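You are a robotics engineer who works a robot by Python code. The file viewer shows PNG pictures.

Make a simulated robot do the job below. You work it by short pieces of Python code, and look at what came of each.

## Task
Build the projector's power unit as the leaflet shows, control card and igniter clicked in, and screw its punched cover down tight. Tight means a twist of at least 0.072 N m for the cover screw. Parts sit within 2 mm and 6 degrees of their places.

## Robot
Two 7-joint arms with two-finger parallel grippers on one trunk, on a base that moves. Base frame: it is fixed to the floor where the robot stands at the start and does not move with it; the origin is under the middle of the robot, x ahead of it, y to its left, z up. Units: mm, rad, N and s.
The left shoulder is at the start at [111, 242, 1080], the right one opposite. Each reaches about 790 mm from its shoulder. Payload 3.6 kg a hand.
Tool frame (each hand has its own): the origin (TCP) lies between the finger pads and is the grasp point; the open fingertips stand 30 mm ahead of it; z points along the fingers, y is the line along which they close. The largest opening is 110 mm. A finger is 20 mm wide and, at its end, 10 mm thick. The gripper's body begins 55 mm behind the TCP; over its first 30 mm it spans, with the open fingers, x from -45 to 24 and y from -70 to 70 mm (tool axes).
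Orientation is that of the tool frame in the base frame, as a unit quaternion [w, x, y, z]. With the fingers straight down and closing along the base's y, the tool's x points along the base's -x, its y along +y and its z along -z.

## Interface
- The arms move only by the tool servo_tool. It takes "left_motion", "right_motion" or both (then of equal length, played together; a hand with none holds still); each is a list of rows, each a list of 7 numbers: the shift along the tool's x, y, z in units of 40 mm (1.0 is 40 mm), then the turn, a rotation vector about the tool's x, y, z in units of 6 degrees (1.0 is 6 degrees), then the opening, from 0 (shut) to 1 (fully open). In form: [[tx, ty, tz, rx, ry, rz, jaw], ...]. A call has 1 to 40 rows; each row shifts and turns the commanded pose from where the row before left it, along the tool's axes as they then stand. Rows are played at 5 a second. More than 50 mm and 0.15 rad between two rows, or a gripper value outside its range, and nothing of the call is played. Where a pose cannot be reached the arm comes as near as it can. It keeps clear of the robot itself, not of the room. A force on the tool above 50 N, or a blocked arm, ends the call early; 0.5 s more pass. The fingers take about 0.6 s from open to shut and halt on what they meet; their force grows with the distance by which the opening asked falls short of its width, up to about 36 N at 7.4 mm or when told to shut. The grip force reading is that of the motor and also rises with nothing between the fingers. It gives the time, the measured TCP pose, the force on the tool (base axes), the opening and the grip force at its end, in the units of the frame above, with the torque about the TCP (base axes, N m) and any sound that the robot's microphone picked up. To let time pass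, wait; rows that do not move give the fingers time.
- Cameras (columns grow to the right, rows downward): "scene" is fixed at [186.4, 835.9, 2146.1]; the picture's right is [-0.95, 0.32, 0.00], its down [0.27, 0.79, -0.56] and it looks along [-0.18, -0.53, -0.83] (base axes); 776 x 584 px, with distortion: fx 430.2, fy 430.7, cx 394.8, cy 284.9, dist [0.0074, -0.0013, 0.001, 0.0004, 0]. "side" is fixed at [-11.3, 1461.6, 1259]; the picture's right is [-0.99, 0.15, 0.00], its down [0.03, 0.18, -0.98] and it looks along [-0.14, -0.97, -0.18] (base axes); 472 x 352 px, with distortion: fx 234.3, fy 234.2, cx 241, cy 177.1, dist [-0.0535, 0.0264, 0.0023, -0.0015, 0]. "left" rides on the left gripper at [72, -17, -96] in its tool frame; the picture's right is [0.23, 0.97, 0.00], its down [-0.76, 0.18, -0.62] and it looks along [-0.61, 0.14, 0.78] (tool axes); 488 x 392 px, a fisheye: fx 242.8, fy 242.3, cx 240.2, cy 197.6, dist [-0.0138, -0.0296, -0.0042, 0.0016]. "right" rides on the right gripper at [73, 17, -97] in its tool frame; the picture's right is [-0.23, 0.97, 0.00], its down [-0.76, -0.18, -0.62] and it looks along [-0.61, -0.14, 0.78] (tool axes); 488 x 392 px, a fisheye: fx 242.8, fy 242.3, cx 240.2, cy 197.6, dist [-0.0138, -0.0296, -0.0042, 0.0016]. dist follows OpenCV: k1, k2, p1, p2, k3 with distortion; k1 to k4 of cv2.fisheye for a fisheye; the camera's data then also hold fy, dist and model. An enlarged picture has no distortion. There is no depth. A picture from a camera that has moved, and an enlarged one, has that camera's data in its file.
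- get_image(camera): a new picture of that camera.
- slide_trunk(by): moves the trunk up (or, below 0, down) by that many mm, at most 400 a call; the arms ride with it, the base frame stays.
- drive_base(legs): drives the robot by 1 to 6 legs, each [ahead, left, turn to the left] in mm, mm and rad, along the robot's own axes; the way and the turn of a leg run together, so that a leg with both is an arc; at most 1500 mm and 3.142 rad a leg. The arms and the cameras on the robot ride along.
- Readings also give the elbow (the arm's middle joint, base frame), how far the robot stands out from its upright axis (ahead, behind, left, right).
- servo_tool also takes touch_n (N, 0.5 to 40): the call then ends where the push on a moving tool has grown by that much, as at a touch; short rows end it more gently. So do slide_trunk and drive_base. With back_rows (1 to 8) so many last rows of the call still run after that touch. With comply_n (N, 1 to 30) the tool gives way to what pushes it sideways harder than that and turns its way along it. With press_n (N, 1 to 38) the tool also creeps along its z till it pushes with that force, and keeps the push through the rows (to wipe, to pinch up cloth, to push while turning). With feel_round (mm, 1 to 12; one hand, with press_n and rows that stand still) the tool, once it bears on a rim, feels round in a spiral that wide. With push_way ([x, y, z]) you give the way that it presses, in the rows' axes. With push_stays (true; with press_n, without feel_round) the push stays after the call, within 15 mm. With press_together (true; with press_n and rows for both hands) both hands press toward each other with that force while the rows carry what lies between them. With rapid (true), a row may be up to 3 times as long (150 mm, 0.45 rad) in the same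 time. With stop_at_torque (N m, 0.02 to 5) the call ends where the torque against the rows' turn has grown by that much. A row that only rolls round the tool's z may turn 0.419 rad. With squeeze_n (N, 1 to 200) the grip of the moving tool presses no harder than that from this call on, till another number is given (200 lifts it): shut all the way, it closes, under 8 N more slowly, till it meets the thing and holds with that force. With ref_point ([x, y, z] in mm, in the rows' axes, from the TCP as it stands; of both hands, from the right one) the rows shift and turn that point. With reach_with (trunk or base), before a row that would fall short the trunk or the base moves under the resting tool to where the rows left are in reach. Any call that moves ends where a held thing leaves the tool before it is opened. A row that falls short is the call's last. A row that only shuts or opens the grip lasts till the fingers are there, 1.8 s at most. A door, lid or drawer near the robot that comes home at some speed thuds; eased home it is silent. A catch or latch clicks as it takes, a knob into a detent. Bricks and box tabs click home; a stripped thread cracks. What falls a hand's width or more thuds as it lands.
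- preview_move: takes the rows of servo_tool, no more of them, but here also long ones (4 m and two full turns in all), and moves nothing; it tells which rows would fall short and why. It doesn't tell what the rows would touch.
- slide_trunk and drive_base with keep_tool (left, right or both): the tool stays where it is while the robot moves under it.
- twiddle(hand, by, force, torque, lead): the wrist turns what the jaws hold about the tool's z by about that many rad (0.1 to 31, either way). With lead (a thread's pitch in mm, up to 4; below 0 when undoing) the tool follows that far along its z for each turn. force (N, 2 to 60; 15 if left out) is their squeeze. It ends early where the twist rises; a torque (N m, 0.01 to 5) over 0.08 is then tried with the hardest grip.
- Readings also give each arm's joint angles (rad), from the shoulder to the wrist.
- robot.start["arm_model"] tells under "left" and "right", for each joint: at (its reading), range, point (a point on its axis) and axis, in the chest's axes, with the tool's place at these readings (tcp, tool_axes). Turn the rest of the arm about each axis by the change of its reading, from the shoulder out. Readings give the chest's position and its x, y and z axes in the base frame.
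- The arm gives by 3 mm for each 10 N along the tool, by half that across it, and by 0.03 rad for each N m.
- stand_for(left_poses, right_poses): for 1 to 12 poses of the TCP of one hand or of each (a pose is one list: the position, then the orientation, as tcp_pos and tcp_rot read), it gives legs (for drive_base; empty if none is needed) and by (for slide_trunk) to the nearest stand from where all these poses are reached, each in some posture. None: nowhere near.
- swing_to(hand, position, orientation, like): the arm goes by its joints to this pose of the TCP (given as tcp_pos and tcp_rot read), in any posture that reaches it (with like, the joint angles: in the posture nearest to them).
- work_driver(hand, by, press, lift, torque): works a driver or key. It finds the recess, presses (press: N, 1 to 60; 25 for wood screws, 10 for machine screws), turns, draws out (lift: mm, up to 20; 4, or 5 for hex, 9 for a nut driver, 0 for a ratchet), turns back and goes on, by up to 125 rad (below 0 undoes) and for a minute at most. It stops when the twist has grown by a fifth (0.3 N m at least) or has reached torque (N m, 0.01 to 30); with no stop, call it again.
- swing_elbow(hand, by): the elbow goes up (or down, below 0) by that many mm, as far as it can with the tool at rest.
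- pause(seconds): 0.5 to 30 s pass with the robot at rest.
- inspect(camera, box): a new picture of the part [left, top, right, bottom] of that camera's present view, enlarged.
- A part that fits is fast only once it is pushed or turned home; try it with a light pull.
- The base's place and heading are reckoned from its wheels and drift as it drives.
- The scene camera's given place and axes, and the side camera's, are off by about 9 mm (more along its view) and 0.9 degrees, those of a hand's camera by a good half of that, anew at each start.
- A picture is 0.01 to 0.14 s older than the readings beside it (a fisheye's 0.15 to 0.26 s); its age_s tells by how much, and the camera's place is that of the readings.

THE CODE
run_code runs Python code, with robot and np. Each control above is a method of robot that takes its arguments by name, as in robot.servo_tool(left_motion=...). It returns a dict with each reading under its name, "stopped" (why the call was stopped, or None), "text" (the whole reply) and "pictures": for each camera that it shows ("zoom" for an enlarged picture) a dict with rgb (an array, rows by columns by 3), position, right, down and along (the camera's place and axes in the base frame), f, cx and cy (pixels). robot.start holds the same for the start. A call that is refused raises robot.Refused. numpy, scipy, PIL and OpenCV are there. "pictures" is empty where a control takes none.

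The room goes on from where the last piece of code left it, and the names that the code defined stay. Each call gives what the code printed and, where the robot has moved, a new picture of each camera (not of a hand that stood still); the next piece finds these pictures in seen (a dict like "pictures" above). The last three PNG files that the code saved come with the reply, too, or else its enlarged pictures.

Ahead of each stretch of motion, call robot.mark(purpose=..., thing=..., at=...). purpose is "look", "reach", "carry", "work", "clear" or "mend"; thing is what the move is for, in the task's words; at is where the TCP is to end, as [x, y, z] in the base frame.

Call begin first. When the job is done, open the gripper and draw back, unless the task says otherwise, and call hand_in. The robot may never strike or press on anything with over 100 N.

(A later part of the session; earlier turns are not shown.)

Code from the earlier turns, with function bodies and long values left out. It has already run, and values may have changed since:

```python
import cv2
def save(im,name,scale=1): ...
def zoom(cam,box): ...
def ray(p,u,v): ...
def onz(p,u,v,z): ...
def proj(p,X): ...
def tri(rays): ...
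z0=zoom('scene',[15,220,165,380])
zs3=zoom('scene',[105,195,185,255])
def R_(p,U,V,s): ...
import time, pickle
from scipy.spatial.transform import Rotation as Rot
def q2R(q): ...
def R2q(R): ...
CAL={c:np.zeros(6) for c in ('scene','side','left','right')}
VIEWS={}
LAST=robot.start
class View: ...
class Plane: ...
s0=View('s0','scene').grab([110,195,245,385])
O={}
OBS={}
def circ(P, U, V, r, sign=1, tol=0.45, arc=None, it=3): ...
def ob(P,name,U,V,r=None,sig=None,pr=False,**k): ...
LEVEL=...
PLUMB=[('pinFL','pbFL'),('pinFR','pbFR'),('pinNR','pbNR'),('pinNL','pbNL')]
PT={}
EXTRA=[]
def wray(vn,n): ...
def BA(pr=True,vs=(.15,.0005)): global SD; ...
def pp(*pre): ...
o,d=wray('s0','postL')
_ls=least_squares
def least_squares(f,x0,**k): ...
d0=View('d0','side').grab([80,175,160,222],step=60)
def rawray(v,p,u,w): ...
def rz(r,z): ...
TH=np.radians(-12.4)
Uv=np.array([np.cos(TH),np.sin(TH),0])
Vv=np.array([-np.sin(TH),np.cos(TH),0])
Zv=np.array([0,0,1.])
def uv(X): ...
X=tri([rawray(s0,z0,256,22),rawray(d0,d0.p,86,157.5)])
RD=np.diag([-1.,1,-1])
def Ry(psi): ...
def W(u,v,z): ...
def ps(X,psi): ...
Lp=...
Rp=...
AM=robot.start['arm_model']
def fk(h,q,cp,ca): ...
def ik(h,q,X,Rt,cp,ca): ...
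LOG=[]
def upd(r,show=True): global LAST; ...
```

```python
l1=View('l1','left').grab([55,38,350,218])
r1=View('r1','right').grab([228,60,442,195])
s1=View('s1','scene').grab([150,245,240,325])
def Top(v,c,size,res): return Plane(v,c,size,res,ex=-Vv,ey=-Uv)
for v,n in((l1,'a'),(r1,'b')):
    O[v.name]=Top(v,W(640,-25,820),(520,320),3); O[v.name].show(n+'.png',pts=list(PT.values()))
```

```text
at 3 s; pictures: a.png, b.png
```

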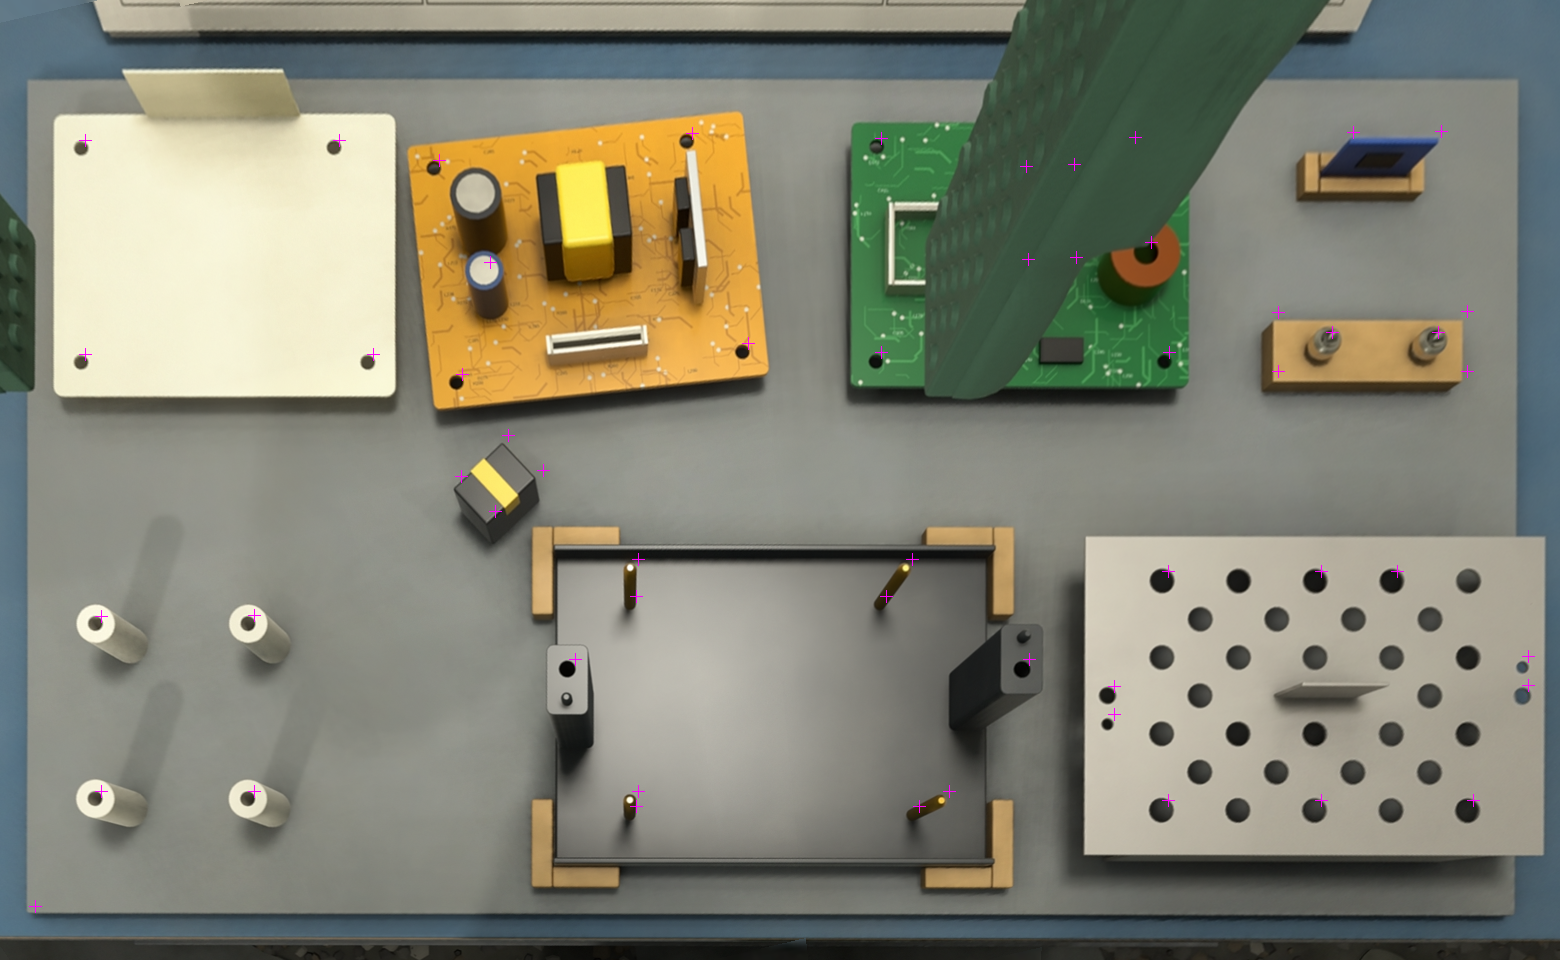

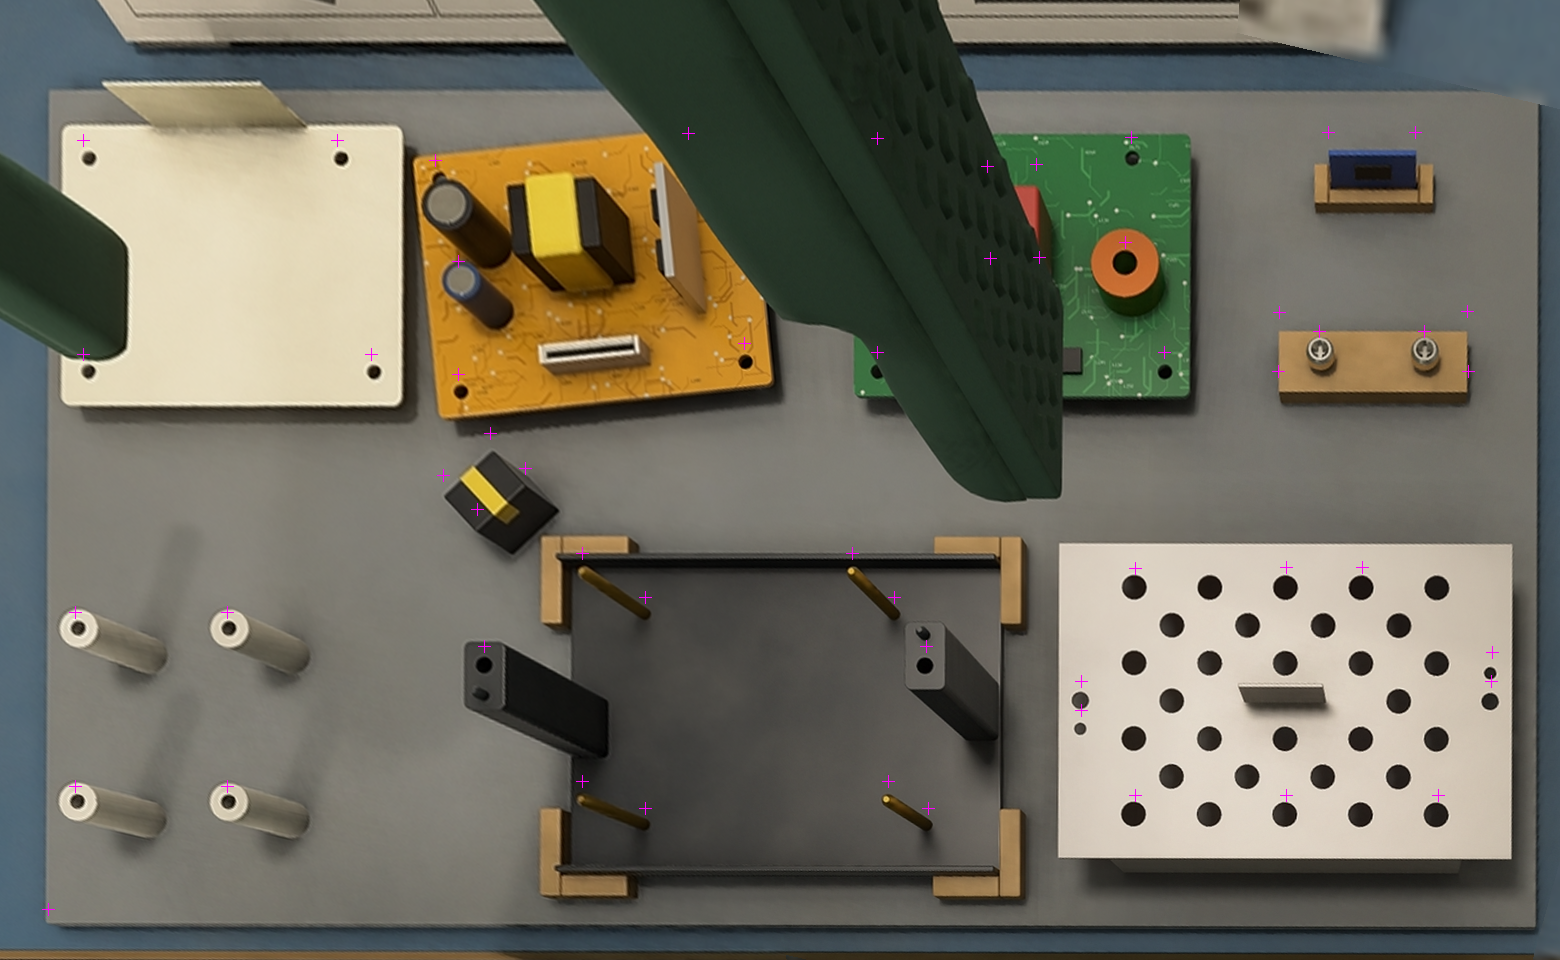

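```python
least_squares=_ls
ODO=np.zeros(3); VS={}
def BA(pr=True,vs=(.15,.0005)):
    global SD,ODO
    names=sorted({n for _,n in OBS}); vn=sorted({v for v,_ in OBS if VIEWS[v].cam in('left','right')}); cams=['scene','left','right']
    for n in names:
        if n not in PT: PT[n]=tri([wray(v,m) for v,m in OBS if m==n])[0]
    ix={n:i for i,n in enumerate(names)}; P0=np.array([PT[n] for n in names])
    sc=np.array([1,1,1,1e-3,1e-3,1e-3])
    x=np.concatenate([CAL[c]/sc for c in cams]+[VIEWS[v].d/sc for v in vn]+[ODO,P0.ravel()])
    G={}
    for (v,n),(d,s) in OBS.items(): G.setdefault(v,[]).append((ix[n],d,s,n))
    for v in G:
        I=np.array([g[0] for g in G[v]]);D=np.array([g[1] for g in G[v]]);s=np.array([g[2] for g in G[v]])
        e1=np.cross([0,1,0],D);e1/=np.linalg.norm(e1,axis=1)[:,None];e2=np.cross(D,e1);G[v]=(I,e1,e2,s,[g[3] for g in G[v]])
    k=6*(3+len(vn))+3; no=2*len(OBS); LI=[[ix[n] for n in L if n in ix] for L in LEVEL]
    def res(x,det=False):
        cal={c:x[6*i:6*i+6]*sc for i,c in enumerate(cams)};dv={v:x[18+6*i:24+6*i]*sc for i,v in enumerate(vn)};X=x[k:].reshape(-1,3);out=[];dd={};g=x[k-3:k]
        for v,(I,e1,e2,s,nn) in G.items():
            o,R=VIEWS[v].pose(cal[VIEWS[v].cam],dv.get(v,np.zeros(6)));D=(X[I]-o)@R;D/=np.linalg.norm(D,axis=1)[:,None]
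            out+=[(D*e1).sum(1)/s,(D*e2).sum(1)/s]
            if det: dd.update({(v,n):float(np.hypot(a,b)) for n,a,b in zip(nn,out[-2],out[-1])})
        if det: return dd
        out.append(cal['scene']/[6,6,9,.01,.01,.01]); out.append(g/[3,3,5])
        for c in cams[1:]: out.append(cal[c]/[3,3,4,.006,.006,.006])
        for v in vn:
            d=dv[v].copy();V=VIEWS[v]
            if v in('l0','r0'):
                w=np.array([0,0,g[2]*1e-3]); d-=np.r_[(np.array([g[0]-w[2]*V.o0[1],g[1]+w[2]*V.o0[0],0]))@V.R0,w@V.R0]
            a,b=VS.get(v,vs); out.append(d/([a]*3+[b]*3))
        for L in LI:
            if len(L)>1: z=X[L,2];out.append((z-z.mean())/.08)
        for a,b in PLUMB:
            if a in ix and b in ix: out.append((X[ix[a],:2]-X[ix[b],:2])/.1)
        for f in EXTRA: out.append(np.atleast_1d(f(cal,lambda n:X[ix[n]])))
        out.append((X-P0).ravel()/300)
        return np.concatenate(out)
    for it in range(4):
        r=res(x);J=np.stack([(res(x+1e-3*e)-r)/1e-3 for e in np.eye(len(x))],1);w=np.ones(len(r));dx=0*x
        for j in range(8 if it else 1):
            if it: e=(r+J@dx)[:no]; w[:no]=1/(1+(e/3)**2)
            Hs=J.T@(J*w[:,None]);dx=-np.linalg.solve(Hs,J.T@(w*r))
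        x=x+dx
        if it and np.abs(dx).max()<.05:break
    cov=np.sqrt(np.diag(np.linalg.inv(Hs)))
    for i,c in enumerate(cams): CAL[c]=x[6*i:6*i+6]*sc; print(c,x[6*i:6*i+6],'+-',cov[6*i:6*i+6])
    for i,v in enumerate(vn):
        VIEWS[v].d=x[18+6*i:24+6*i]*sc
        if pr: print(v,x[18+6*i:24+6*i])
    SD={};ODO=x[k-3:k];print('odo',ODO)
    for n in names: PT[n]=x[k:].reshape(-1,3)[ix[n]]; SD[n]=cov[k:].reshape(-1,3)[ix[n]]
    dd=res(x,True); print('rms %.2f'%np.sqrt(np.mean(np.square(list(dd.values())))),'worst',[(a,round(b,1)) for a,b in sorted(dd.items(),key=lambda t:-t[1])[:6]])
def pp(*pre):
    for n in sorted(PT):
        if not pre or n.startswith(pre): print(n,uv(PT[n]),SD.get(n))
A,B=O['l1'],O['r1']
for n,a,b,r in [('shFL',(81,148),(89,158),7),('shFR',(334,147),(341,158),7),('shNL',(81,362),(88,371),7),('shNR',(367,362),(374,372),7),('orFL',(434,168),None,7),('orFR',(686,141),None,7),('orNL',(456,382),(460,391),7),('orNR',(742,352),(745,361),7),('grFL',(876,146),None,7),('grFR',None,(1132,158),7),('grNL',(876,361),None,7),('grNR',(1164,361),(1165,371),7),
 ('sp1',(248,623),(229,628),7),('sp2',(247,798),(228,801),7),('sp3',(95,623),(78,628),7),('sp4',(95,798),(77,801),7),('postL',(567,669),(484,665),8.5),('postR',(1022,669),(925,665),8.5),
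 ('cvFL',(1162,581),(1134,587),12.5),('cvF3',(1315,581),(1285,587),12.5),('cvF4',(1391,581),(1361,587),12.5),('cvNL',(1161,810),(1133,814),12.5),('cvN3',(1314,810),(1284,814),12.5),('cvNR',(1467,810),(1436,814),12.5),('cvsL',(1107,695),(1080,700),8.5),('cvsR',(1522,696),(1490,701),8.5),('cvpL',(1107,724),(1080,729),6),('cvpR',(1522,667),(1490,673),6),('coil',(1146,252),(1125,262),12)]:
    if a: ob(A,n,*a,r=r)
    if b: ob(B,n,*b,r=r)
for n,a,b in [('pinFL',(630,568),(583,572)),('pinFR',(905,568),(852,572)),('pinNL',(629,800),(581,800)),('pinNR',(941,801),(887,800)),('cardL',(1347,140),(1329,152)),('cardR',(1437,140),(1416,152)),('blkFL',(1273,320),(1279,331)),('blkFR',(1462,320),(1467,332)),('blkNL',(1273,381),(1279,391)),('blkNR',(1462,381),(1467,392)),
 ('ig1',(454,488),(444,495)),('ig2',(487,523),(478,530)),('ig3',(502,443),(492,451)),('ig4',(535,479),(525,485)),('tabL',(122,70),(102,83)),('tabR',(283,70),(261,83)),('ctL',(1302,684),(1238,686)),('ctR',(1389,684),(1323,686)),('scr1',(1326,341),(1320,350)),('scr2',(1432,341),(1425,350)),
 ('trFL',(537,175),(507,186)),('trFR',(626,166),(595,177)),('trNL',(543,242),(514,252)),('trNR',(633,232),(602,243)),('slFL',(545,335),(538,346)),('slFR',(646,325),(639,336)),('slNL',(547,354),(540,364)),('slNR',(648,344),(641,354))]:
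    ob(A,n,*a);ob(B,n,*b)
LEVEL+=[['tabL','tabR'],['ctL','ctR'],['trFL','trFR','trNL','trNR'],['slFL','slFR','slNL','slNR']]
t=time.time();BA();print(time.time()-t);pp()
```

```text
scene [-3.42  6.07 -1.31 -0.77 12.19 16.62] +- [4.1  3.12 7.02 0.9  1.92 2.76]
left [-1.81 -2.25 -4.76  1.81  6.88 -0.17] +- [2.05 2.04 2.75 0.93 2.08 2.56]
right [ 2.5   1.84  1.78 -0.49 11.8   0.17] +- [2.22 2.09 2.69 0.94 2.11 2.59]
l0 [ 3.25 -0.95 -0.89 -0.56 -1.84  1.61]
l1 [-0.16 -0.28 -0.08  0.57 -0.04  0.81]
r0 [ 1.85 -2.98 -2.32  0.94 -2.9   1.94]
r1 [ 0.25  0.16  0.08 -0.94  1.06  0.48]
odo [-2.38  3.7  -3.09]
rms 0.88 worst [(('r0', 'ig2'), 7.0), (('r0', 'ig1'), 4.8), (('l0', 'ig2'), 2.8), (('r0', 'matNL'), 2.4), (('r0', 'ig4'), 2.0), (('l0', 'ig1'), 1.9)]
0.2409677505493164
blkFL [ 690.96 -188.58  821.55] [2.83 2.48 3.61]
blkFR [ 690.94 -251.11  821.55] [2.85 2.64 3.61]
blkNL [ 671.17 -188.46  821.55] [2.77 2.44 3.61]
blkNR [ 671.02 -251.2   821.54] [2.79 2.61 3.61]
capB [696.35  70.85 839.99] [2.97 2.26 3.55]
cardL [ 742.04 -205.69  833.16] [3.   2.61 3.57]
cardR [ 742.01 -234.08  833.18] [3.01 2.68 3.57]
coil [ 705.39 -139.95  834.69] [2.87 2.39 3.55]
ctL [ 562.6  -179.22  852.44] [2.5  2.28 3.5 ]
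ctR [ 562.61 -205.58  852.44] [2.51 2.35 3.5 ]
cvF3 [ 599.18 -192.29  837.66] [2.57 2.34 3.53]
cvF4 [ 599.17 -216.55  837.66] [2.58 2.4  3.53]
cvFL [ 599.25 -143.79  837.66] [2.56 2.24 3.53]
cvN3 [ 526.41 -192.19  837.66] [2.42 2.26 3.53]
cvNL [ 526.45 -143.69  837.66] [2.4  2.17 3.53]
cvNR [ 526.35 -240.7   837.65] [2.45 2.38 3.53]
cvpL [ 553.78 -126.54  837.67] [2.45 2.17 3.53]
cvpR [ 571.83 -257.98  837.65] [2.55 2.48 3.53]
cvsL [ 562.89 -126.55  837.67] [2.47 2.18 3.53]
cvsR [ 562.73 -257.96  837.66] [2.53 2.47 3.53]
grFL [747.03 -56.2  824.07] [3.05 2.34 3.59]
grFR [ 747.07 -139.95  824.08] [3.01 2.46 3.59]
grNL [676.27 -56.05 824.1 ] [2.8  2.23 3.59]
grNR [ 676.13 -151.    824.11] [2.78 2.36 3.59]
ig1 [631.43  81.66 832.36] [2.76 2.2  3.55]
ig2 [619.99  70.65 832.35] [2.71 2.18 3.55]
ig3 [645.48  66.16 832.34] [2.79 2.2  3.55]
ig4 [634.14  55.27 832.35] [2.74 2.18 3.55]
matNL [494.77 229.7  812.76] [2.58 2.47 3.65]
orFL [739.96  89.79 824.15] [3.13 2.33 3.58]
orFR [748.7    6.37 824.15] [3.09 2.31 3.58]
orNL [669.44  82.37 824.11] [2.87 2.23 3.58]
orNR [679.41 -12.06 824.13] [2.83 2.21 3.58]
pbFL [598.31  24.78 817.4 ] [2.61 2.13 3.61]
pbFR [598.14 -59.03 817.38] [2.57 2.14 3.61]
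pbNL [527.46  24.89 817.4 ] [2.44 2.09 3.61]
pbNR [527.36 -70.09 817.4 ] [2.4  2.09 3.61]
pinFL [598.31  24.76 851.51] [2.61 2.13 3.47]
pinFR [598.17 -59.02 851.52] [2.57 2.14 3.47]
pinNL [527.47  24.91 851.53] [2.43 2.09 3.47]
pinNR [527.36 -70.09 851.53] [2.4  2.09 3.47]
postL [563.04  43.18 869.05] [2.52 2.11 3.4 ]
postR [562.9  -88.16 869.03] [2.47 2.13 3.4 ]
redFL [725.39 -97.82 841.1 ] [3.08 2.47 3.68]
redFR [ 726.88 -113.2   839.8 ] [3.08 2.5  3.69]
redNL [696.75 -98.5  840.06] [2.98 2.42 3.69]
redNR [ 697.63 -113.89  839.47] [2.98 2.46 3.7 ]
scr1 [ 680.99 -202.48  827.49] [2.81 2.49 3.59]
scr2 [ 680.92 -236.99  827.49] [2.81 2.59 3.59]
shFL [747.31 206.73 823.42] [3.3  2.51 3.59]
shFR [747.24 122.87 823.47] [3.19 2.37 3.59]
shNL [676.53 206.81 823.43] [3.04 2.45 3.59]
shNR [676.4  111.74 823.43] [2.92 2.27 3.59]
slFL [681.06  52.56 830.34] [2.91 2.24 3.59]
slFR [684.34  19.69 830.34] [2.89 2.23 3.59]
slNL [675.05  51.88 830.34] [2.88 2.23 3.59]
slNR [678.32  19.02 830.34] [2.87 2.22 3.59]
sp1 [585.43 146.19 838.6 ] [2.68 2.26 3.52]
sp2 [529.82 146.24 838.59] [2.53 2.25 3.52]
sp3 [585.49 194.71 838.58] [2.74 2.37 3.52]
sp4 [529.89 194.75 838.57] [2.59 2.36 3.52]
tabL [758.1  184.58 841.55] [3.38 2.51 3.59]
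tabR [758.09 133.92 841.55] [3.31 2.42 3.59]
trFL [724.04  54.12 843.1 ] [3.06 2.29 3.54]
trFR [726.88  26.25 843.09] [3.04 2.29 3.54]
trNL [703.14  52.07 843.09] [2.98 2.26 3.54]
trNR [706.11  24.03 843.09] [2.97 2.26 3.54]
at 3 s; pictures: none, as the robot has not moved
```

```python
from scipy.spatial.transform import Slerp
GAP={'left':110.,'right':110.}
def tcp(h,r=None):
    r=r or LAST; return np.array(r[h+'_tcp_pos'],float),q2R(r[h+'_tcp_rot'])
def curve(pts,rad=25):
    pts=[np.array(p,float) for p in pts];out=[pts[0]]
    for i in range(1,len(pts)-1):
        a,b,c=pts[i-1:i+2];la,lc=np.linalg.norm(a-b),np.linalg.norm(c-b)
        p=b+(a-b)*min(rad/la,.5);q=b+(c-b)*min(rad/lc,.5)
        out+=[(1-t)**2*p+2*t*(1-t)*b+t*t*q for t in np.linspace(0,1,12)]
    out=np.array(out+[pts[-1]]);s=np.r_[0,np.cumsum(np.linalg.norm(np.diff(out,axis=0),axis=1)+1e-9)]
    return (lambda f:np.array([np.interp(f*s[-1],s,out[:,k]) for k in range(3)])),s[-1]
def plan(h,X,R=None,gap=None,via=(),n=None,step=40,rot=(0,1),jaw=(0,1),rad=25,start=None,ease=True):
    p0,R0=start or tcp(h); R=R0 if R is None else (Ry(R) if np.isscalar(R) else R); gap=GAP[h] if gap is None else gap
    c,L=curve([p0,*via,X],rad);sl=Slerp([0,1],Rot.from_matrix([R0,R]))
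    sm=lambda f,w:np.clip((f-w[0])/(w[1]-w[0]),0,1)
    def make(n):
        rows=[];p,Rp=p0,R0
        for t in np.arange(1,n+1)/n:
            f=(.75*(.5-.5*np.cos(np.pi*t))+.25*t) if ease else t
            q=c(f);Rq=sl(sm(f,rot)).as_matrix()
            rows.append([*(Rp.T@(q-p)/40),*(Rot.from_matrix(Rp.T@Rq).as_rotvec(degrees=True)/6),(GAP[h]+(gap-GAP[h])*sm(f,jaw))/110]);p,Rp=q,Rq
        return np.array(rows)
    if n: return make(n)
    for n in range(1,41):
        r=make(n)
        if np.linalg.norm(r[:,:3],axis=1).max()*40<=step and np.radians(np.linalg.norm(r[:,3:6],axis=1).max()*6)<=.145: break
    return r
def st(h,r=None):
    r=r or LAST;p,R=tcp(h,r);e=Rot.from_matrix(R@RD.T);psi=e.as_euler('ZYX',degrees=True)[0]
    print(h,'t',r['time'],'uvz',uv(p),'psi %.2f'%psi,'lean(u,v) mrad',uv(R[:,2])[:2]*1e3,'F',uv(r[h+'_force']),'T',uv(r[h+'_wrist_torque']),'gap',r[h+'_finger_gap'],'grip',r[h+'_gripper_force'])
STD=('time','left_','right_','trunk travel','robot x','stands out','chest ')
def extra(r):
    for l in r['text'].split('\n'):
        if not l.startswith(STD) or 'mean' in l: print('  >',l)
def play(M,**k):
    r=upd(robot.servo_tool(**{h+'_motion':np.array(m).tolist() for h,m in M.items()},**k),False)
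    for h,m in M.items(): GAP[h]=float(m[-1][6])*110; st(h)
    extra(r); return r
def go(left=None,right=None,preview=False,**k):
    S={h:a for h,a in(('left',left),('right',right)) if a}
    n=max(len(plan(h,**a)) for h,a in S.items());M={h:plan(h,**{**a,'n':n}) for h,a in S.items()}
    if preview: print(n,robot.preview_move(**{h+'_motion':m.tolist() for h,m in M.items()})['text']);return
    r=play(M,**k)
    for h,a in S.items(): print('  rows',n,'err',uv(tcp(h)[0]-a['X']))
    return r
def mark(p,t,X): robot.mark(purpose=p,thing=t,at=[float(a) for a in X])
a=dict(X=W(758,159,915),R=-102.4,gap=20)
go(left=a,preview=True)
```

```text
16 every row is in reach
at 3 s; pictures: scene, side
```

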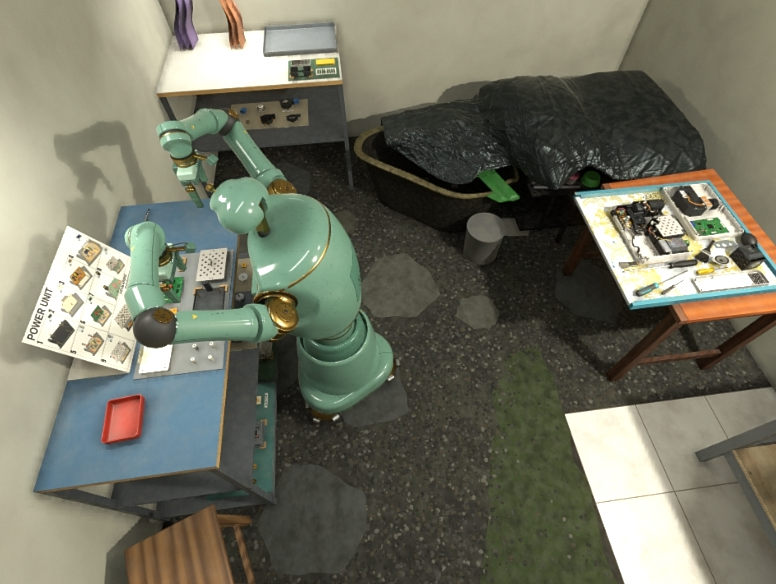

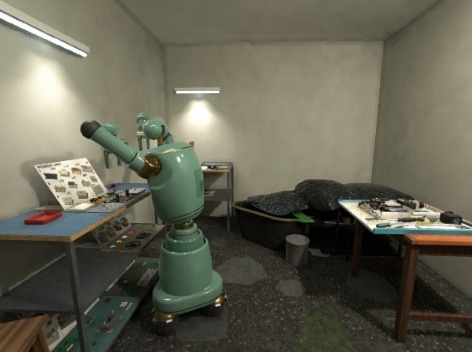

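```python
mark('reach','insulating sheet',W(758,159,857))
go(left=a); print(LAST['text'])
l2=View('l2','left').grabw([W(u,v,822) for u in(660,770) for v in(-20,220)]+[PT['sp4'],PT['sp2'],PT['postL']])
print(len(l2.tiles))
O['l2']=Top(l2,W(650,60,822),(380,300),4);O['l2'].show('a.png',pts=list(PT.values()));
```

```text
left t 6.8 uvz [756.6  158.57 914.2 ] psi -102.34 lean(u,v) mrad [0. 0.] F [0.  0.  0.6] T [-0.03 -0.03  0.02] gap 19.0 grip 0.0
  > left joints allow a turn about the tool's z of: [3.316, -3.665]
  rows 16 err [-1.4  -0.43 -0.8 ]
time: 6.8
left_tcp_pos: [773.0, -7.6, 914.2]
left_tcp_rot: [0.0, 0.779, 0.627, 0.0]
left_force: [0.0, 0.0, 0.6]
left_wrist_torque: [-0.03, -0.02, 0.02]
left_finger_gap: 19.0
left_gripper_force: 0.0
left_joint angles: [1.784, 0.543, -1.417, 1.391, 2.224, -2.091, -0.014]
left_elbow: [607.0, 228.7, 1071.8]
right_tcp_pos: [427.6, -352.4, 1170.5]
right_tcp_rot: [-0.001, 0.111, 0.994, 0.001]
right_force: [-0.9, 0.7, 0.5]
right_wrist_torque: [0.01, 0.0, 0.03]
right_finger_gap: 110.0
right_gripper_force: 0.0
right_joint angles: [2.573, 0.915, -1.407, 2.037, -1.836, 2.608, -2.875]
right_elbow: [295.8, -572.3, 1227.7]
left joints allow a turn about the tool's z of: [3.316, -3.665]
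trunk travel left (down, up): [-198.0, 565.0]
robot x, y, heading: [140.8, -54.3, -0.216]
stands out: [662.0, 298.0, 449.0, 538.0]
chest position: [232.1, -75.1, 1084.5]
chest axes: [[0.9439, -0.2104, -0.2547], [0.2176, 0.976, 0.0], [0.2485, -0.0554, 0.967]]
16
at 7 s; pictures: scene, left, side, a.png
```

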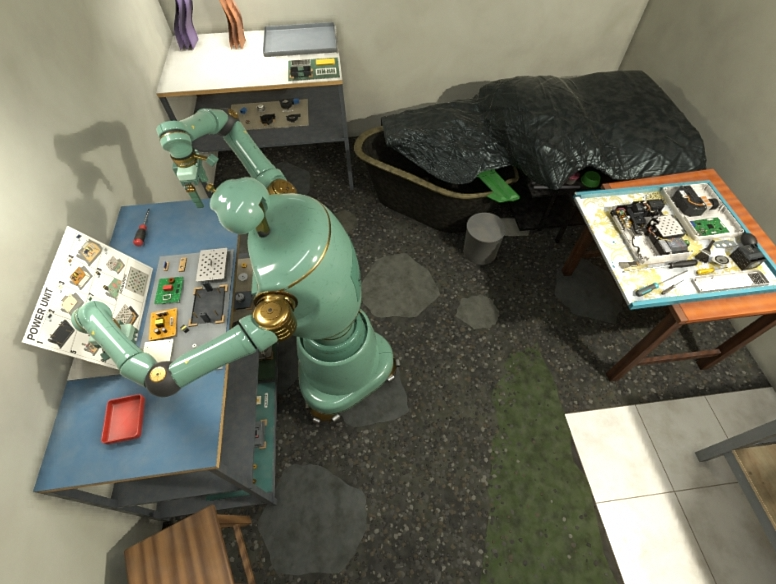

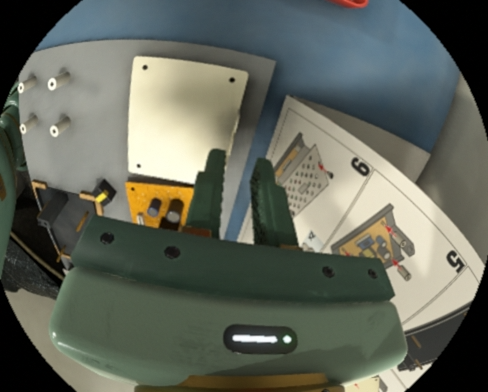

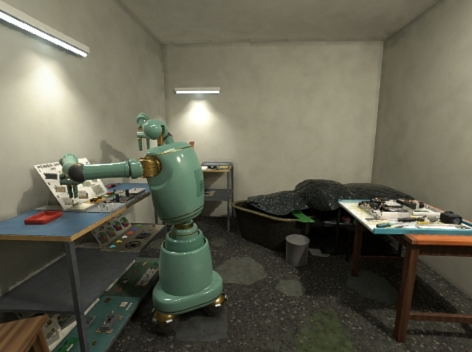

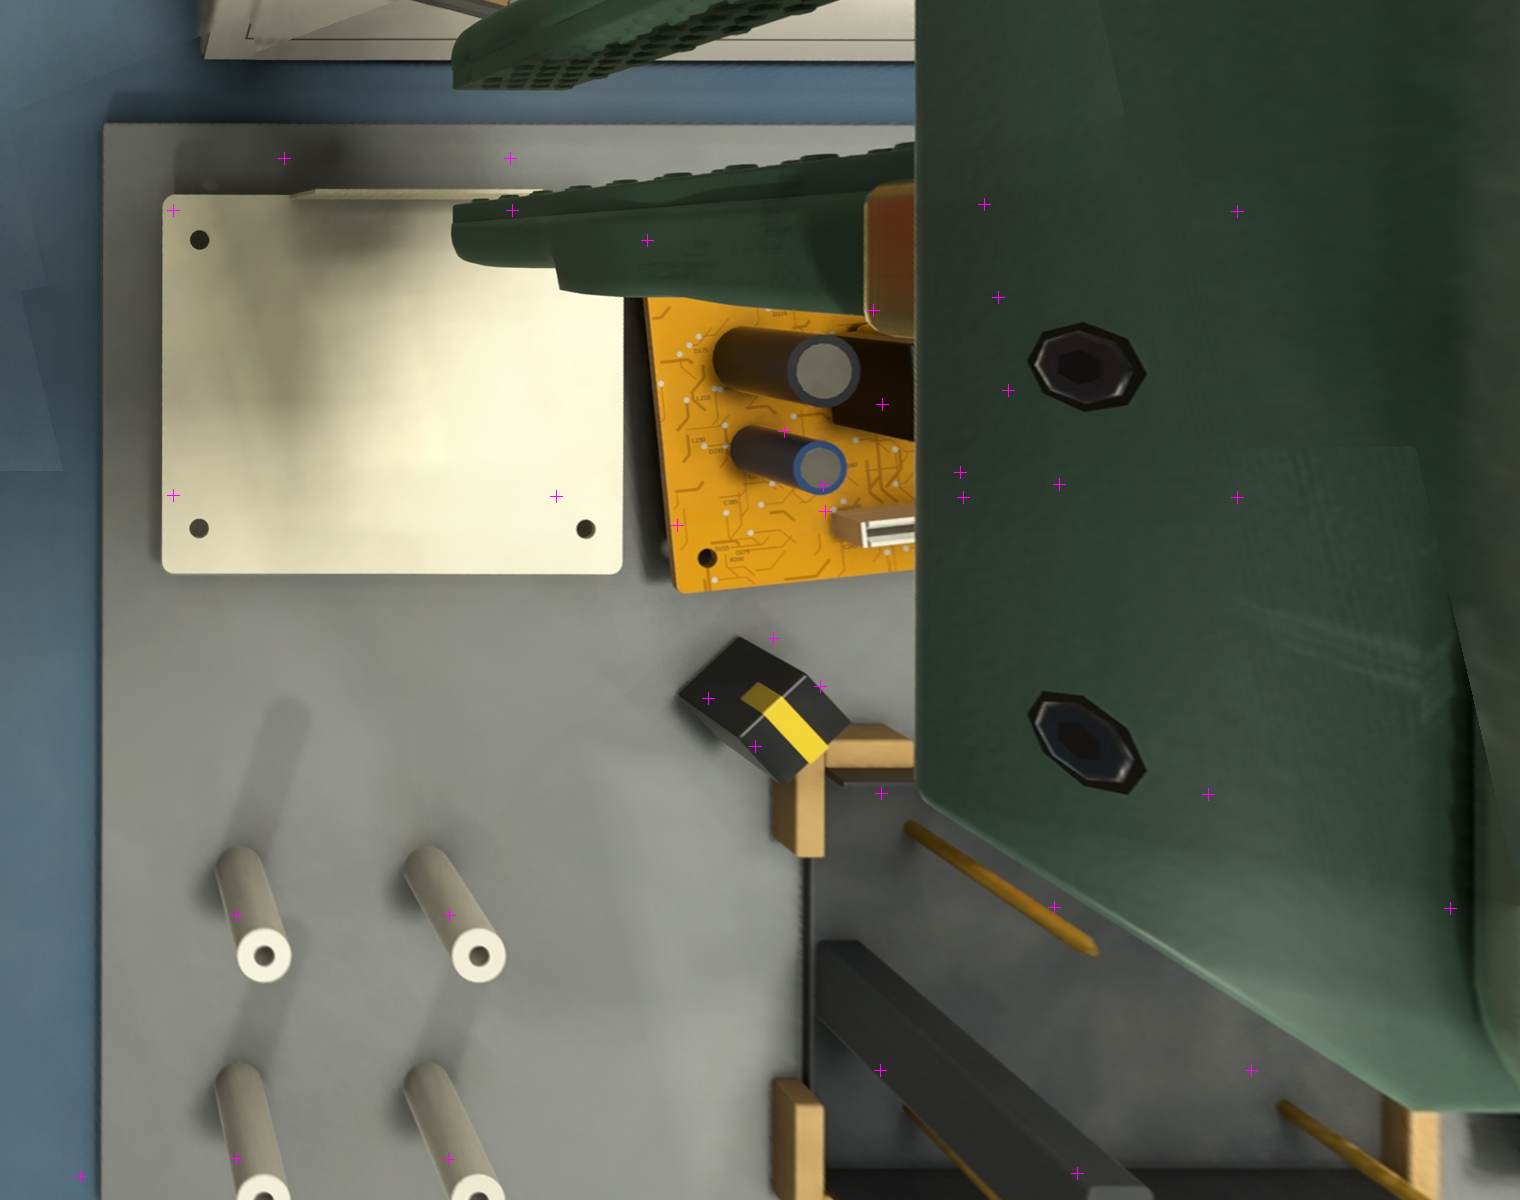

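```python
A=O['l2']
for n,p in dict(shFL=(199,240),shNL=(199,528),shNR=(586,529),orNL=(707,558),sp3=(264,956),sp1=(479,956)).items(): ob(A,n,*p,r=9.5,pr=True)
for n,p in dict(ig1=(739,736),ig2=(787,787),ig3=(806,676),ig4=(854,725),capB=(820,467),pinFL=(1096,951),tabL=(315,191)).items(): ob(A,n,*p)
for k in [('r0','ig2'),('r0','ig1'),('r0','matNL'),('l0','matNL'),('s0','matNL')]: OBS.pop(k)
PT.pop('matNL')
BA();pp('sh','tab','pin','post','sp')
RAD={n:2.3 for n in PT if n[:2] in('sh','or','gr','sp')};RAD.update(postL=2.45,postR=2.45,cvsL=2.7,cvsR=2.7,cvpL=1.9,cvpR=1.9,coil=3.9);RAD.update({n:3.9 for n in('cvFL','cvNL','cvNR','cvF4','cvN3','cvF3')})
def auto(v,names,out=None,add=True,at=None,res=10,size=16):
    ims=[];R={}
    for i,n in enumerate(names):
        X=PT[n] if at is None else at[i]
        P=Top(v,X,(size,size),res);r=RAD.get(n,2.3)*res
        g=P.im.astype(np.float32).mean(2);m=int(r*1.5);yy,xx=np.mgrid[-m:m+1,-m:m+1];T=(np.hypot(xx,yy)>r).astype(np.float32)
        c=cv2.matchTemplate(g,T,cv2.TM_CCOEFF_NORMED);j,k=np.unravel_index(c.argmax(),c.shape)
        u,w,rr,e=circ(P,k+m,j+m,r,tol=.25)
        ok=c.max()>.55 and abs(rr-r)<.16*r and e<.9
        print(v.name,n,'d(u,v) %.2f %.2f r %.2f e %.2f c %.2f'%(-(w-P.H/2)/res,-(u-P.W/2)/res,rr/res,e,c.max()),'' if ok else 'BAD')
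        if ok:
            R[n]=P.dirc(u,w)
            if add: OBS[(v.name,n)]=(R[n],.1/np.linalg.norm(X-P.o))
        im=P.im.copy();cv2.circle(im,(int(u*16),int(w*16)),int(rr*16),(0,255,0) if ok else(255,0,0),1,cv2.LINE_AA,4);cv2.putText(im,n,(2,12),0,.4,(255,0,255));ims.append(im)
    if out: save(np.hstack(ims),out)
    return R
auto(l2,['sp2','sp4'],'b.png')
def Tool(v,h,c,size,res,ex=(0,1,0),ey=(-1,0,0)):
    p,R=tcp(h,v.rd); return Plane(v,p+R@np.array(c,float),size,res,ex=R@np.array(ex,float),ey=R@np.array(ey,float))
def tw(v,h,X): p,R=tcp(h,v.rd); return p+np.array(X,float)@R.T
P=Tool(l2,'left',(-20,0,30),(80,80),10);P.show('a.png',pts=tw(l2,'left',[[0,0,30],[0,9.5,30],[0,-9.5,30]]),gamma=.7)
d2=View('d2','side').grab([45,145,105,215],step=60)
Plane(d2,W(758,159,930),(300,300),3,ex=-Uv,ey=-Zv).show('c.png');
```

```text
l2 shFL moved 0.2 -0.5 r 2.40 mm e 0.07
l2 shNL moved -0.3 -0.1 r 2.41 mm e 0.05
l2 shNR moved -0.5 -0.2 r 2.37 mm e 0.07
l2 orNL moved 0.1 -0.2 r 2.38 mm e 0.05
l2 sp3 moved -0.1 -0.4 r 2.52 mm e 0.08
l2 sp1 moved -0.2 -0.2 r 2.53 mm e 0.06
scene [-4.93  2.94 11.25 -0.86 11.55 15.78] +- [2.68 2.48 3.26 0.77 1.74 2.48]
left [-0.73 -3.95 -8.62  1.78  7.7  -1.18] +- [0.71 1.55 1.87 0.8  1.86 2.33]
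right [ 4.77 -0.25 -1.27 -0.4  12.52 -0.67] +- [0.85 1.64 2.01 0.87 1.89 2.35]
l0 [ 2.13  0.18 -0.01 -0.56 -2.03  1.81]
l1 [-0.16 -0.27 -0.1   0.57 -0.21  1.  ]
l2 [ 0.01 -0.02  0.02  0.01  0.26 -0.25]
r0 [ 1.48 -1.61 -1.24  0.92 -2.95  2.05]
r1 [ 0.26  0.15  0.07 -0.92  1.    0.51]
odo [-0.74  2.99 -3.28]
rms 0.67 worst [(('l0', 'ig2'), 3.5), (('l0', 'ig1'), 2.3), (('r0', 'ig4'), 2.2), (('r0', 'scr1'), 1.5), (('l0', 'shNL'), 1.4), (('s0', 'ig2'), 1.3)]
pinFL [593.15  25.06 857.25] [0.32 0.42 2.42]
pinFR [593.06 -57.73 857.26] [0.33 0.45 2.42]
pinNL [523.07  25.19 857.27] [0.41 0.6  2.42]
pinNR [523.06 -68.75 857.27] [0.4  0.63 2.42]
postL [558.23  43.29 874.56] [0.35 0.48 2.41]
postR [558.22 -86.59 874.54] [0.37 0.53 2.42]
shFL [740.28 205.18 829.45] [0.62 0.43 2.43]
shFR [740.29 122.27 829.5 ] [0.41 0.33 2.43]
shNL [670.28 205.18 829.47] [0.64 0.41 2.43]
shNR [670.25 111.19 829.47] [0.39 0.3  2.43]
sp1 [580.26 145.18 844.46] [0.54 0.46 2.42]
sp2 [525.28 145.16 844.46] [0.59 0.58 2.42]
sp3 [580.26 193.16 844.45] [0.66 0.49 2.42]
sp4 [525.29 193.12 844.44] [0.7  0.6  2.42]
tabL [750.76 183.13 847.6 ] [0.61 0.46 2.45]
tabR [750.84 133.09 847.59] [0.6  0.44 2.45]
l2 sp2 d(u,v) 0.02 0.07 r 2.28 e 0.26 c 0.96 
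l2 sp4 d(u,v) -0.07 0.07 r 2.28 e 0.25 c 0.96
at 7 s; pictures: b.png, a.png, c.png
```

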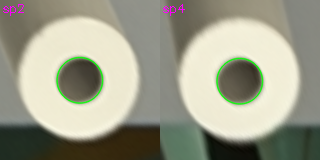

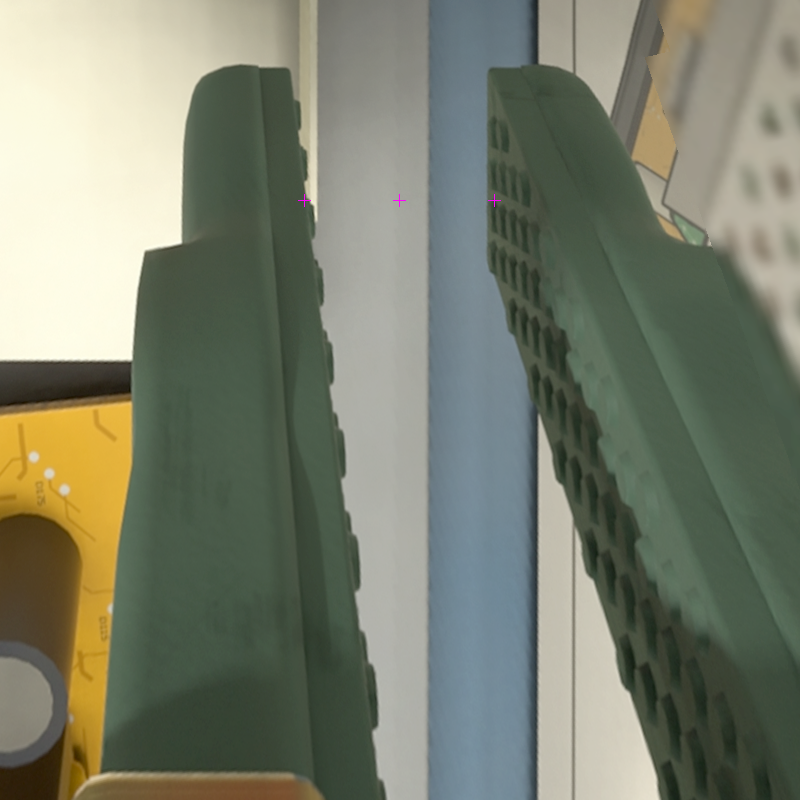

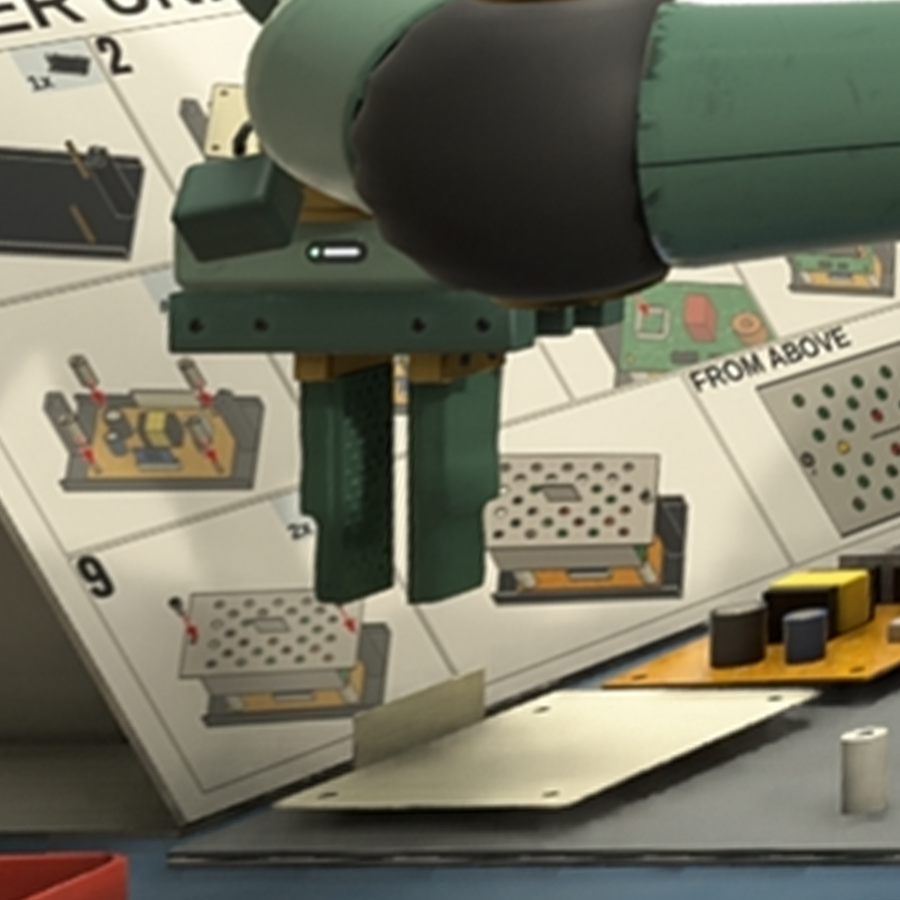

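```python
r1.grab([125,150,200,225])
ims=[]
for v,h in((l1,'left'),(r1,'right')):
    P=Tool(v,h,(-5,0,30),(150,50),10);ims.append(P.show(None,pts=tw(v,h,[[x,y,30] for x in(-10,10) for y in(-55,55)]),gamma=.7));O['f'+h]=P
    p,R=tcp(h,v.rd);print((v.pose()[0]-p)@R)
save(np.vstack(ims),'a.png')
```

```text
[  81.09  -18.26 -101.43]
[ 73.57  20.99 -97.18]
at 7 s; pictures: a.png
```

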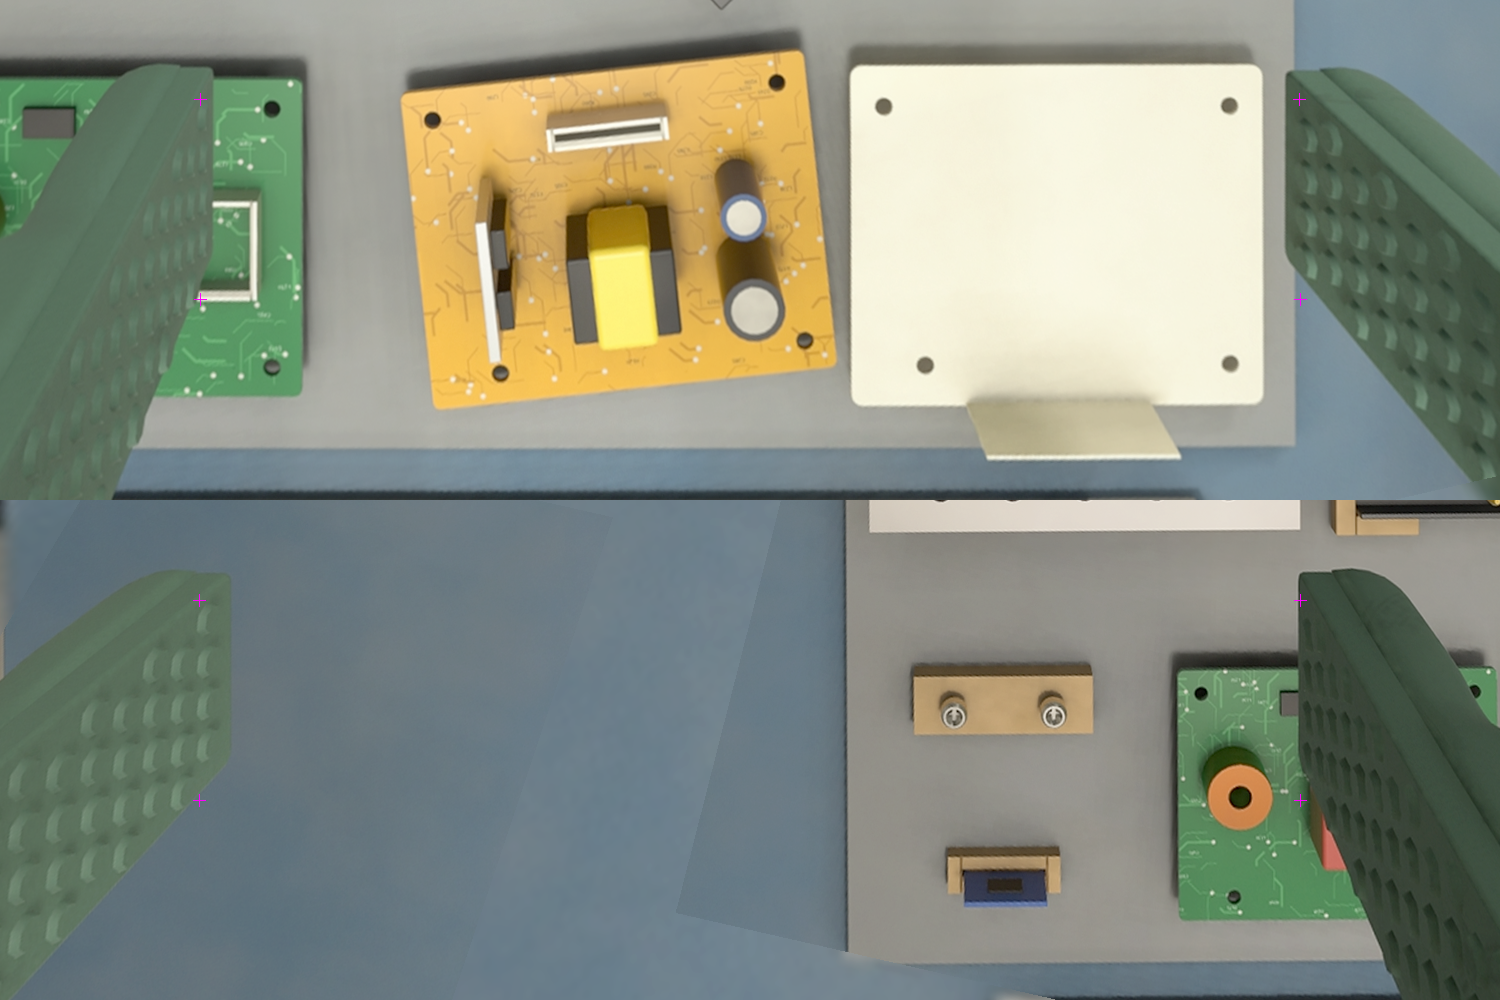

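```python
FING=[]
for v,h,L in((l1,'left',[((213,68),(10,-55.6,30)),((1286,71),(10,55.6,30))]),(r1,'right',[((231,74),(10,-55.5,30)),((1299,73),(10,55.5,30))])):
    for px,X in L: FING.append((v,h,O['f'+h].dirc(*px),tw(v,h,X)))
def fing(cal,P):
    out=[]
    for v,h,d,X in FING:
        o,R=v.pose(cal[h],np.zeros(6)); out+=list(np.cross(X-o,R@d)/.3)
    return out
EXTRA[:]=[fing,lambda cal,P:[(np.linalg.norm(P('shNL')-P('shNR'))-94)/.05,(np.linalg.norm(P('cvsL')-P('cvsR'))-130)/.05]]
BA();print(np.array(fing(CAL,None))*.3);pp('sh','tab','pin','pb','post','sp')
for v,h in((l1,'left'),(r1,'right')):
    p,R=tcp(h,v.rd);print((v.pose()[0]-p)@R)
```

```text
scene [-3.81 -0.7   8.86 -0.53 10.48 14.03] +- [1.39 1.32 1.25 0.67 0.95 0.87]
left [ -1.42  -0.95 -12.31   2.12   8.95  -2.83] +- [0.21 0.23 0.38 0.72 0.73 0.82]
right [ 4.31  3.47 -4.57  0.03 13.6  -2.42] +- [0.26 0.24 0.38 0.78 0.82 0.8 ]
l0 [ 2.   -0.21 -0.33 -0.55 -2.04  1.87]
l1 [-0.11 -0.3  -0.13  0.7  -0.14  1.01]
l2 [ 0.08  0.    0.05 -0.1   0.47 -0.27]
r0 [ 1.11 -1.89 -1.46  0.88 -3.01  2.07]
r1 [ 0.23  0.14  0.07 -0.88  0.99  0.43]
odo [-1.18  2.74 -3.3 ]
rms 0.67 worst [(('l0', 'ig2'), 3.5), (('l0', 'ig1'), 2.3), (('r0', 'ig4'), 2.2), (('r0', 'scr1'), 1.6), (('s0', 'ig2'), 1.3), (('l0', 'shNL'), 1.3)]
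[ 0.26  0.03  0.1   0.3   0.06  0.21 -0.05 -0.12  0.06 -0.13  0.21 -0.04]
pbFL [593.11  24.69 828.26] [0.24 0.23 0.46]
pbFR [593.17 -58.14 828.25] [0.25 0.23 0.46]
pbNL [523.04  24.62 828.26] [0.27 0.27 0.46]
pbNR [523.24 -69.28 828.26] [0.25 0.25 0.46]
pinFL [593.12  24.66 862.03] [0.23 0.22 0.42]
pinFR [593.2  -58.12 862.04] [0.24 0.22 0.42]
pinNL [523.05  24.64 862.05] [0.26 0.26 0.42]
pinNR [523.24 -69.28 862.05] [0.24 0.24 0.42]
postL [558.17  42.82 879.34] [0.18 0.18 0.39]
postR [558.44 -87.04 879.32] [0.19 0.18 0.39]
shFL [739.79 205.01 834.21] [0.23 0.24 0.43]
shFR [739.98 122.13 834.25] [0.22 0.22 0.42]
shNL [669.82 204.89 834.23] [0.23 0.2  0.41]
shNR [669.99 110.91 834.23] [0.19 0.19 0.41]
sp1 [579.96 144.71 849.25] [0.21 0.19 0.38]
sp2 [525.   144.6  849.25] [0.22 0.2  0.38]
sp3 [579.86 192.67 849.25] [0.24 0.2  0.38]
sp4 [524.9  192.55 849.24] [0.25 0.21 0.38]
tabL [750.31 182.99 852.34] [0.33 0.31 0.54]
tabR [750.51 132.98 852.33] [0.47 0.35 0.55]
[  80.96  -18.88 -106.2 ]
[  72.85   20.33 -102.07]
at 7 s; pictures: none, as the robot has not moved
```

```python
def pray(P,U,V): o,R=P.v.pose(); return o,R@P.dirc(U,V)
def tr(*L): X,e=tri([pray(O[n],*p) for n,p in L]); return uv(X),round(max(e),2)
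print('far wall',tr(('l1',(555,548)),('r1',(556,557))),tr(('l1',(994,548)),('r1',(996,557))))
print('peg L',tr(('l1',(566,697)),('r1',(477,692))),'peg R',tr(('l1',(1025,634)),('r1',(921,631))))
go(left=dict(X=W(750.4,158,873.5),R=-102.3,via=[W(750.4,158,895)],step=15));print(LAST['text'])
```

```text
far wall (array([608.47,  49.23, 836.45]), 0.08) (array([609.67, -93.91, 834.71]), 0.03)
peg L (array([549.35,  42.91, 881.9 ]), 0.09) peg R (array([567.61, -86.95, 882.04]), 0.04)
left t 8.1 uvz [749.91 158.73 874.7 ] psi -102.34 lean(u,v) mrad [0. 0.] F [ 0.78 -0.75 -0.3 ] T [-0.01  0.02  0.  ] gap 19.0 grip 0.1
  > left joints allow a turn about the tool's z of: [3.316, -3.491]
  rows 4 err [-0.49  0.73  1.2 ]
time: 8.1
left_tcp_pos: [766.5, -6.0, 874.7]
left_tcp_rot: [0.0, 0.779, 0.627, 0.0]
left_force: [0.6, -0.9, -0.3]
left_wrist_torque: [-0.01, 0.02, 0.0]
left_finger_gap: 19.0
left_gripper_force: 0.1
left_joint angles: [1.698, 0.559, -1.412, 1.428, 2.121, -2.016, -0.04]
left_elbow: [605.0, 230.8, 1045.6]
right_tcp_pos: [427.6, -352.5, 1170.5]
right_tcp_rot: [-0.001, 0.111, 0.994, 0.001]
right_force: [-0.2, 0.5, 0.3]
right_wrist_torque: [0.0, 0.0, 0.0]
right_finger_gap: 110.0
right_gripper_force: 0.0
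right_joint angles: [2.574, 0.915, -1.407, 2.037, -1.836, 2.608, -2.875]
right_elbow: [295.8, -572.3, 1227.7]
left joints allow a turn about the tool's z of: [3.316, -3.491]
trunk travel left (down, up): [-198.0, 565.0]
robot x, y, heading: [140.8, -54.3, -0.216]
stands out: [656.0, 298.0, 453.0, 538.0]
chest position: [232.1, -75.2, 1084.5]
chest axes: [[0.9439, -0.2104, -0.2546], [0.2176, 0.976, 0.0001], [0.2485, -0.0555, 0.967]]
at 8 s; pictures: scene, left, side
```

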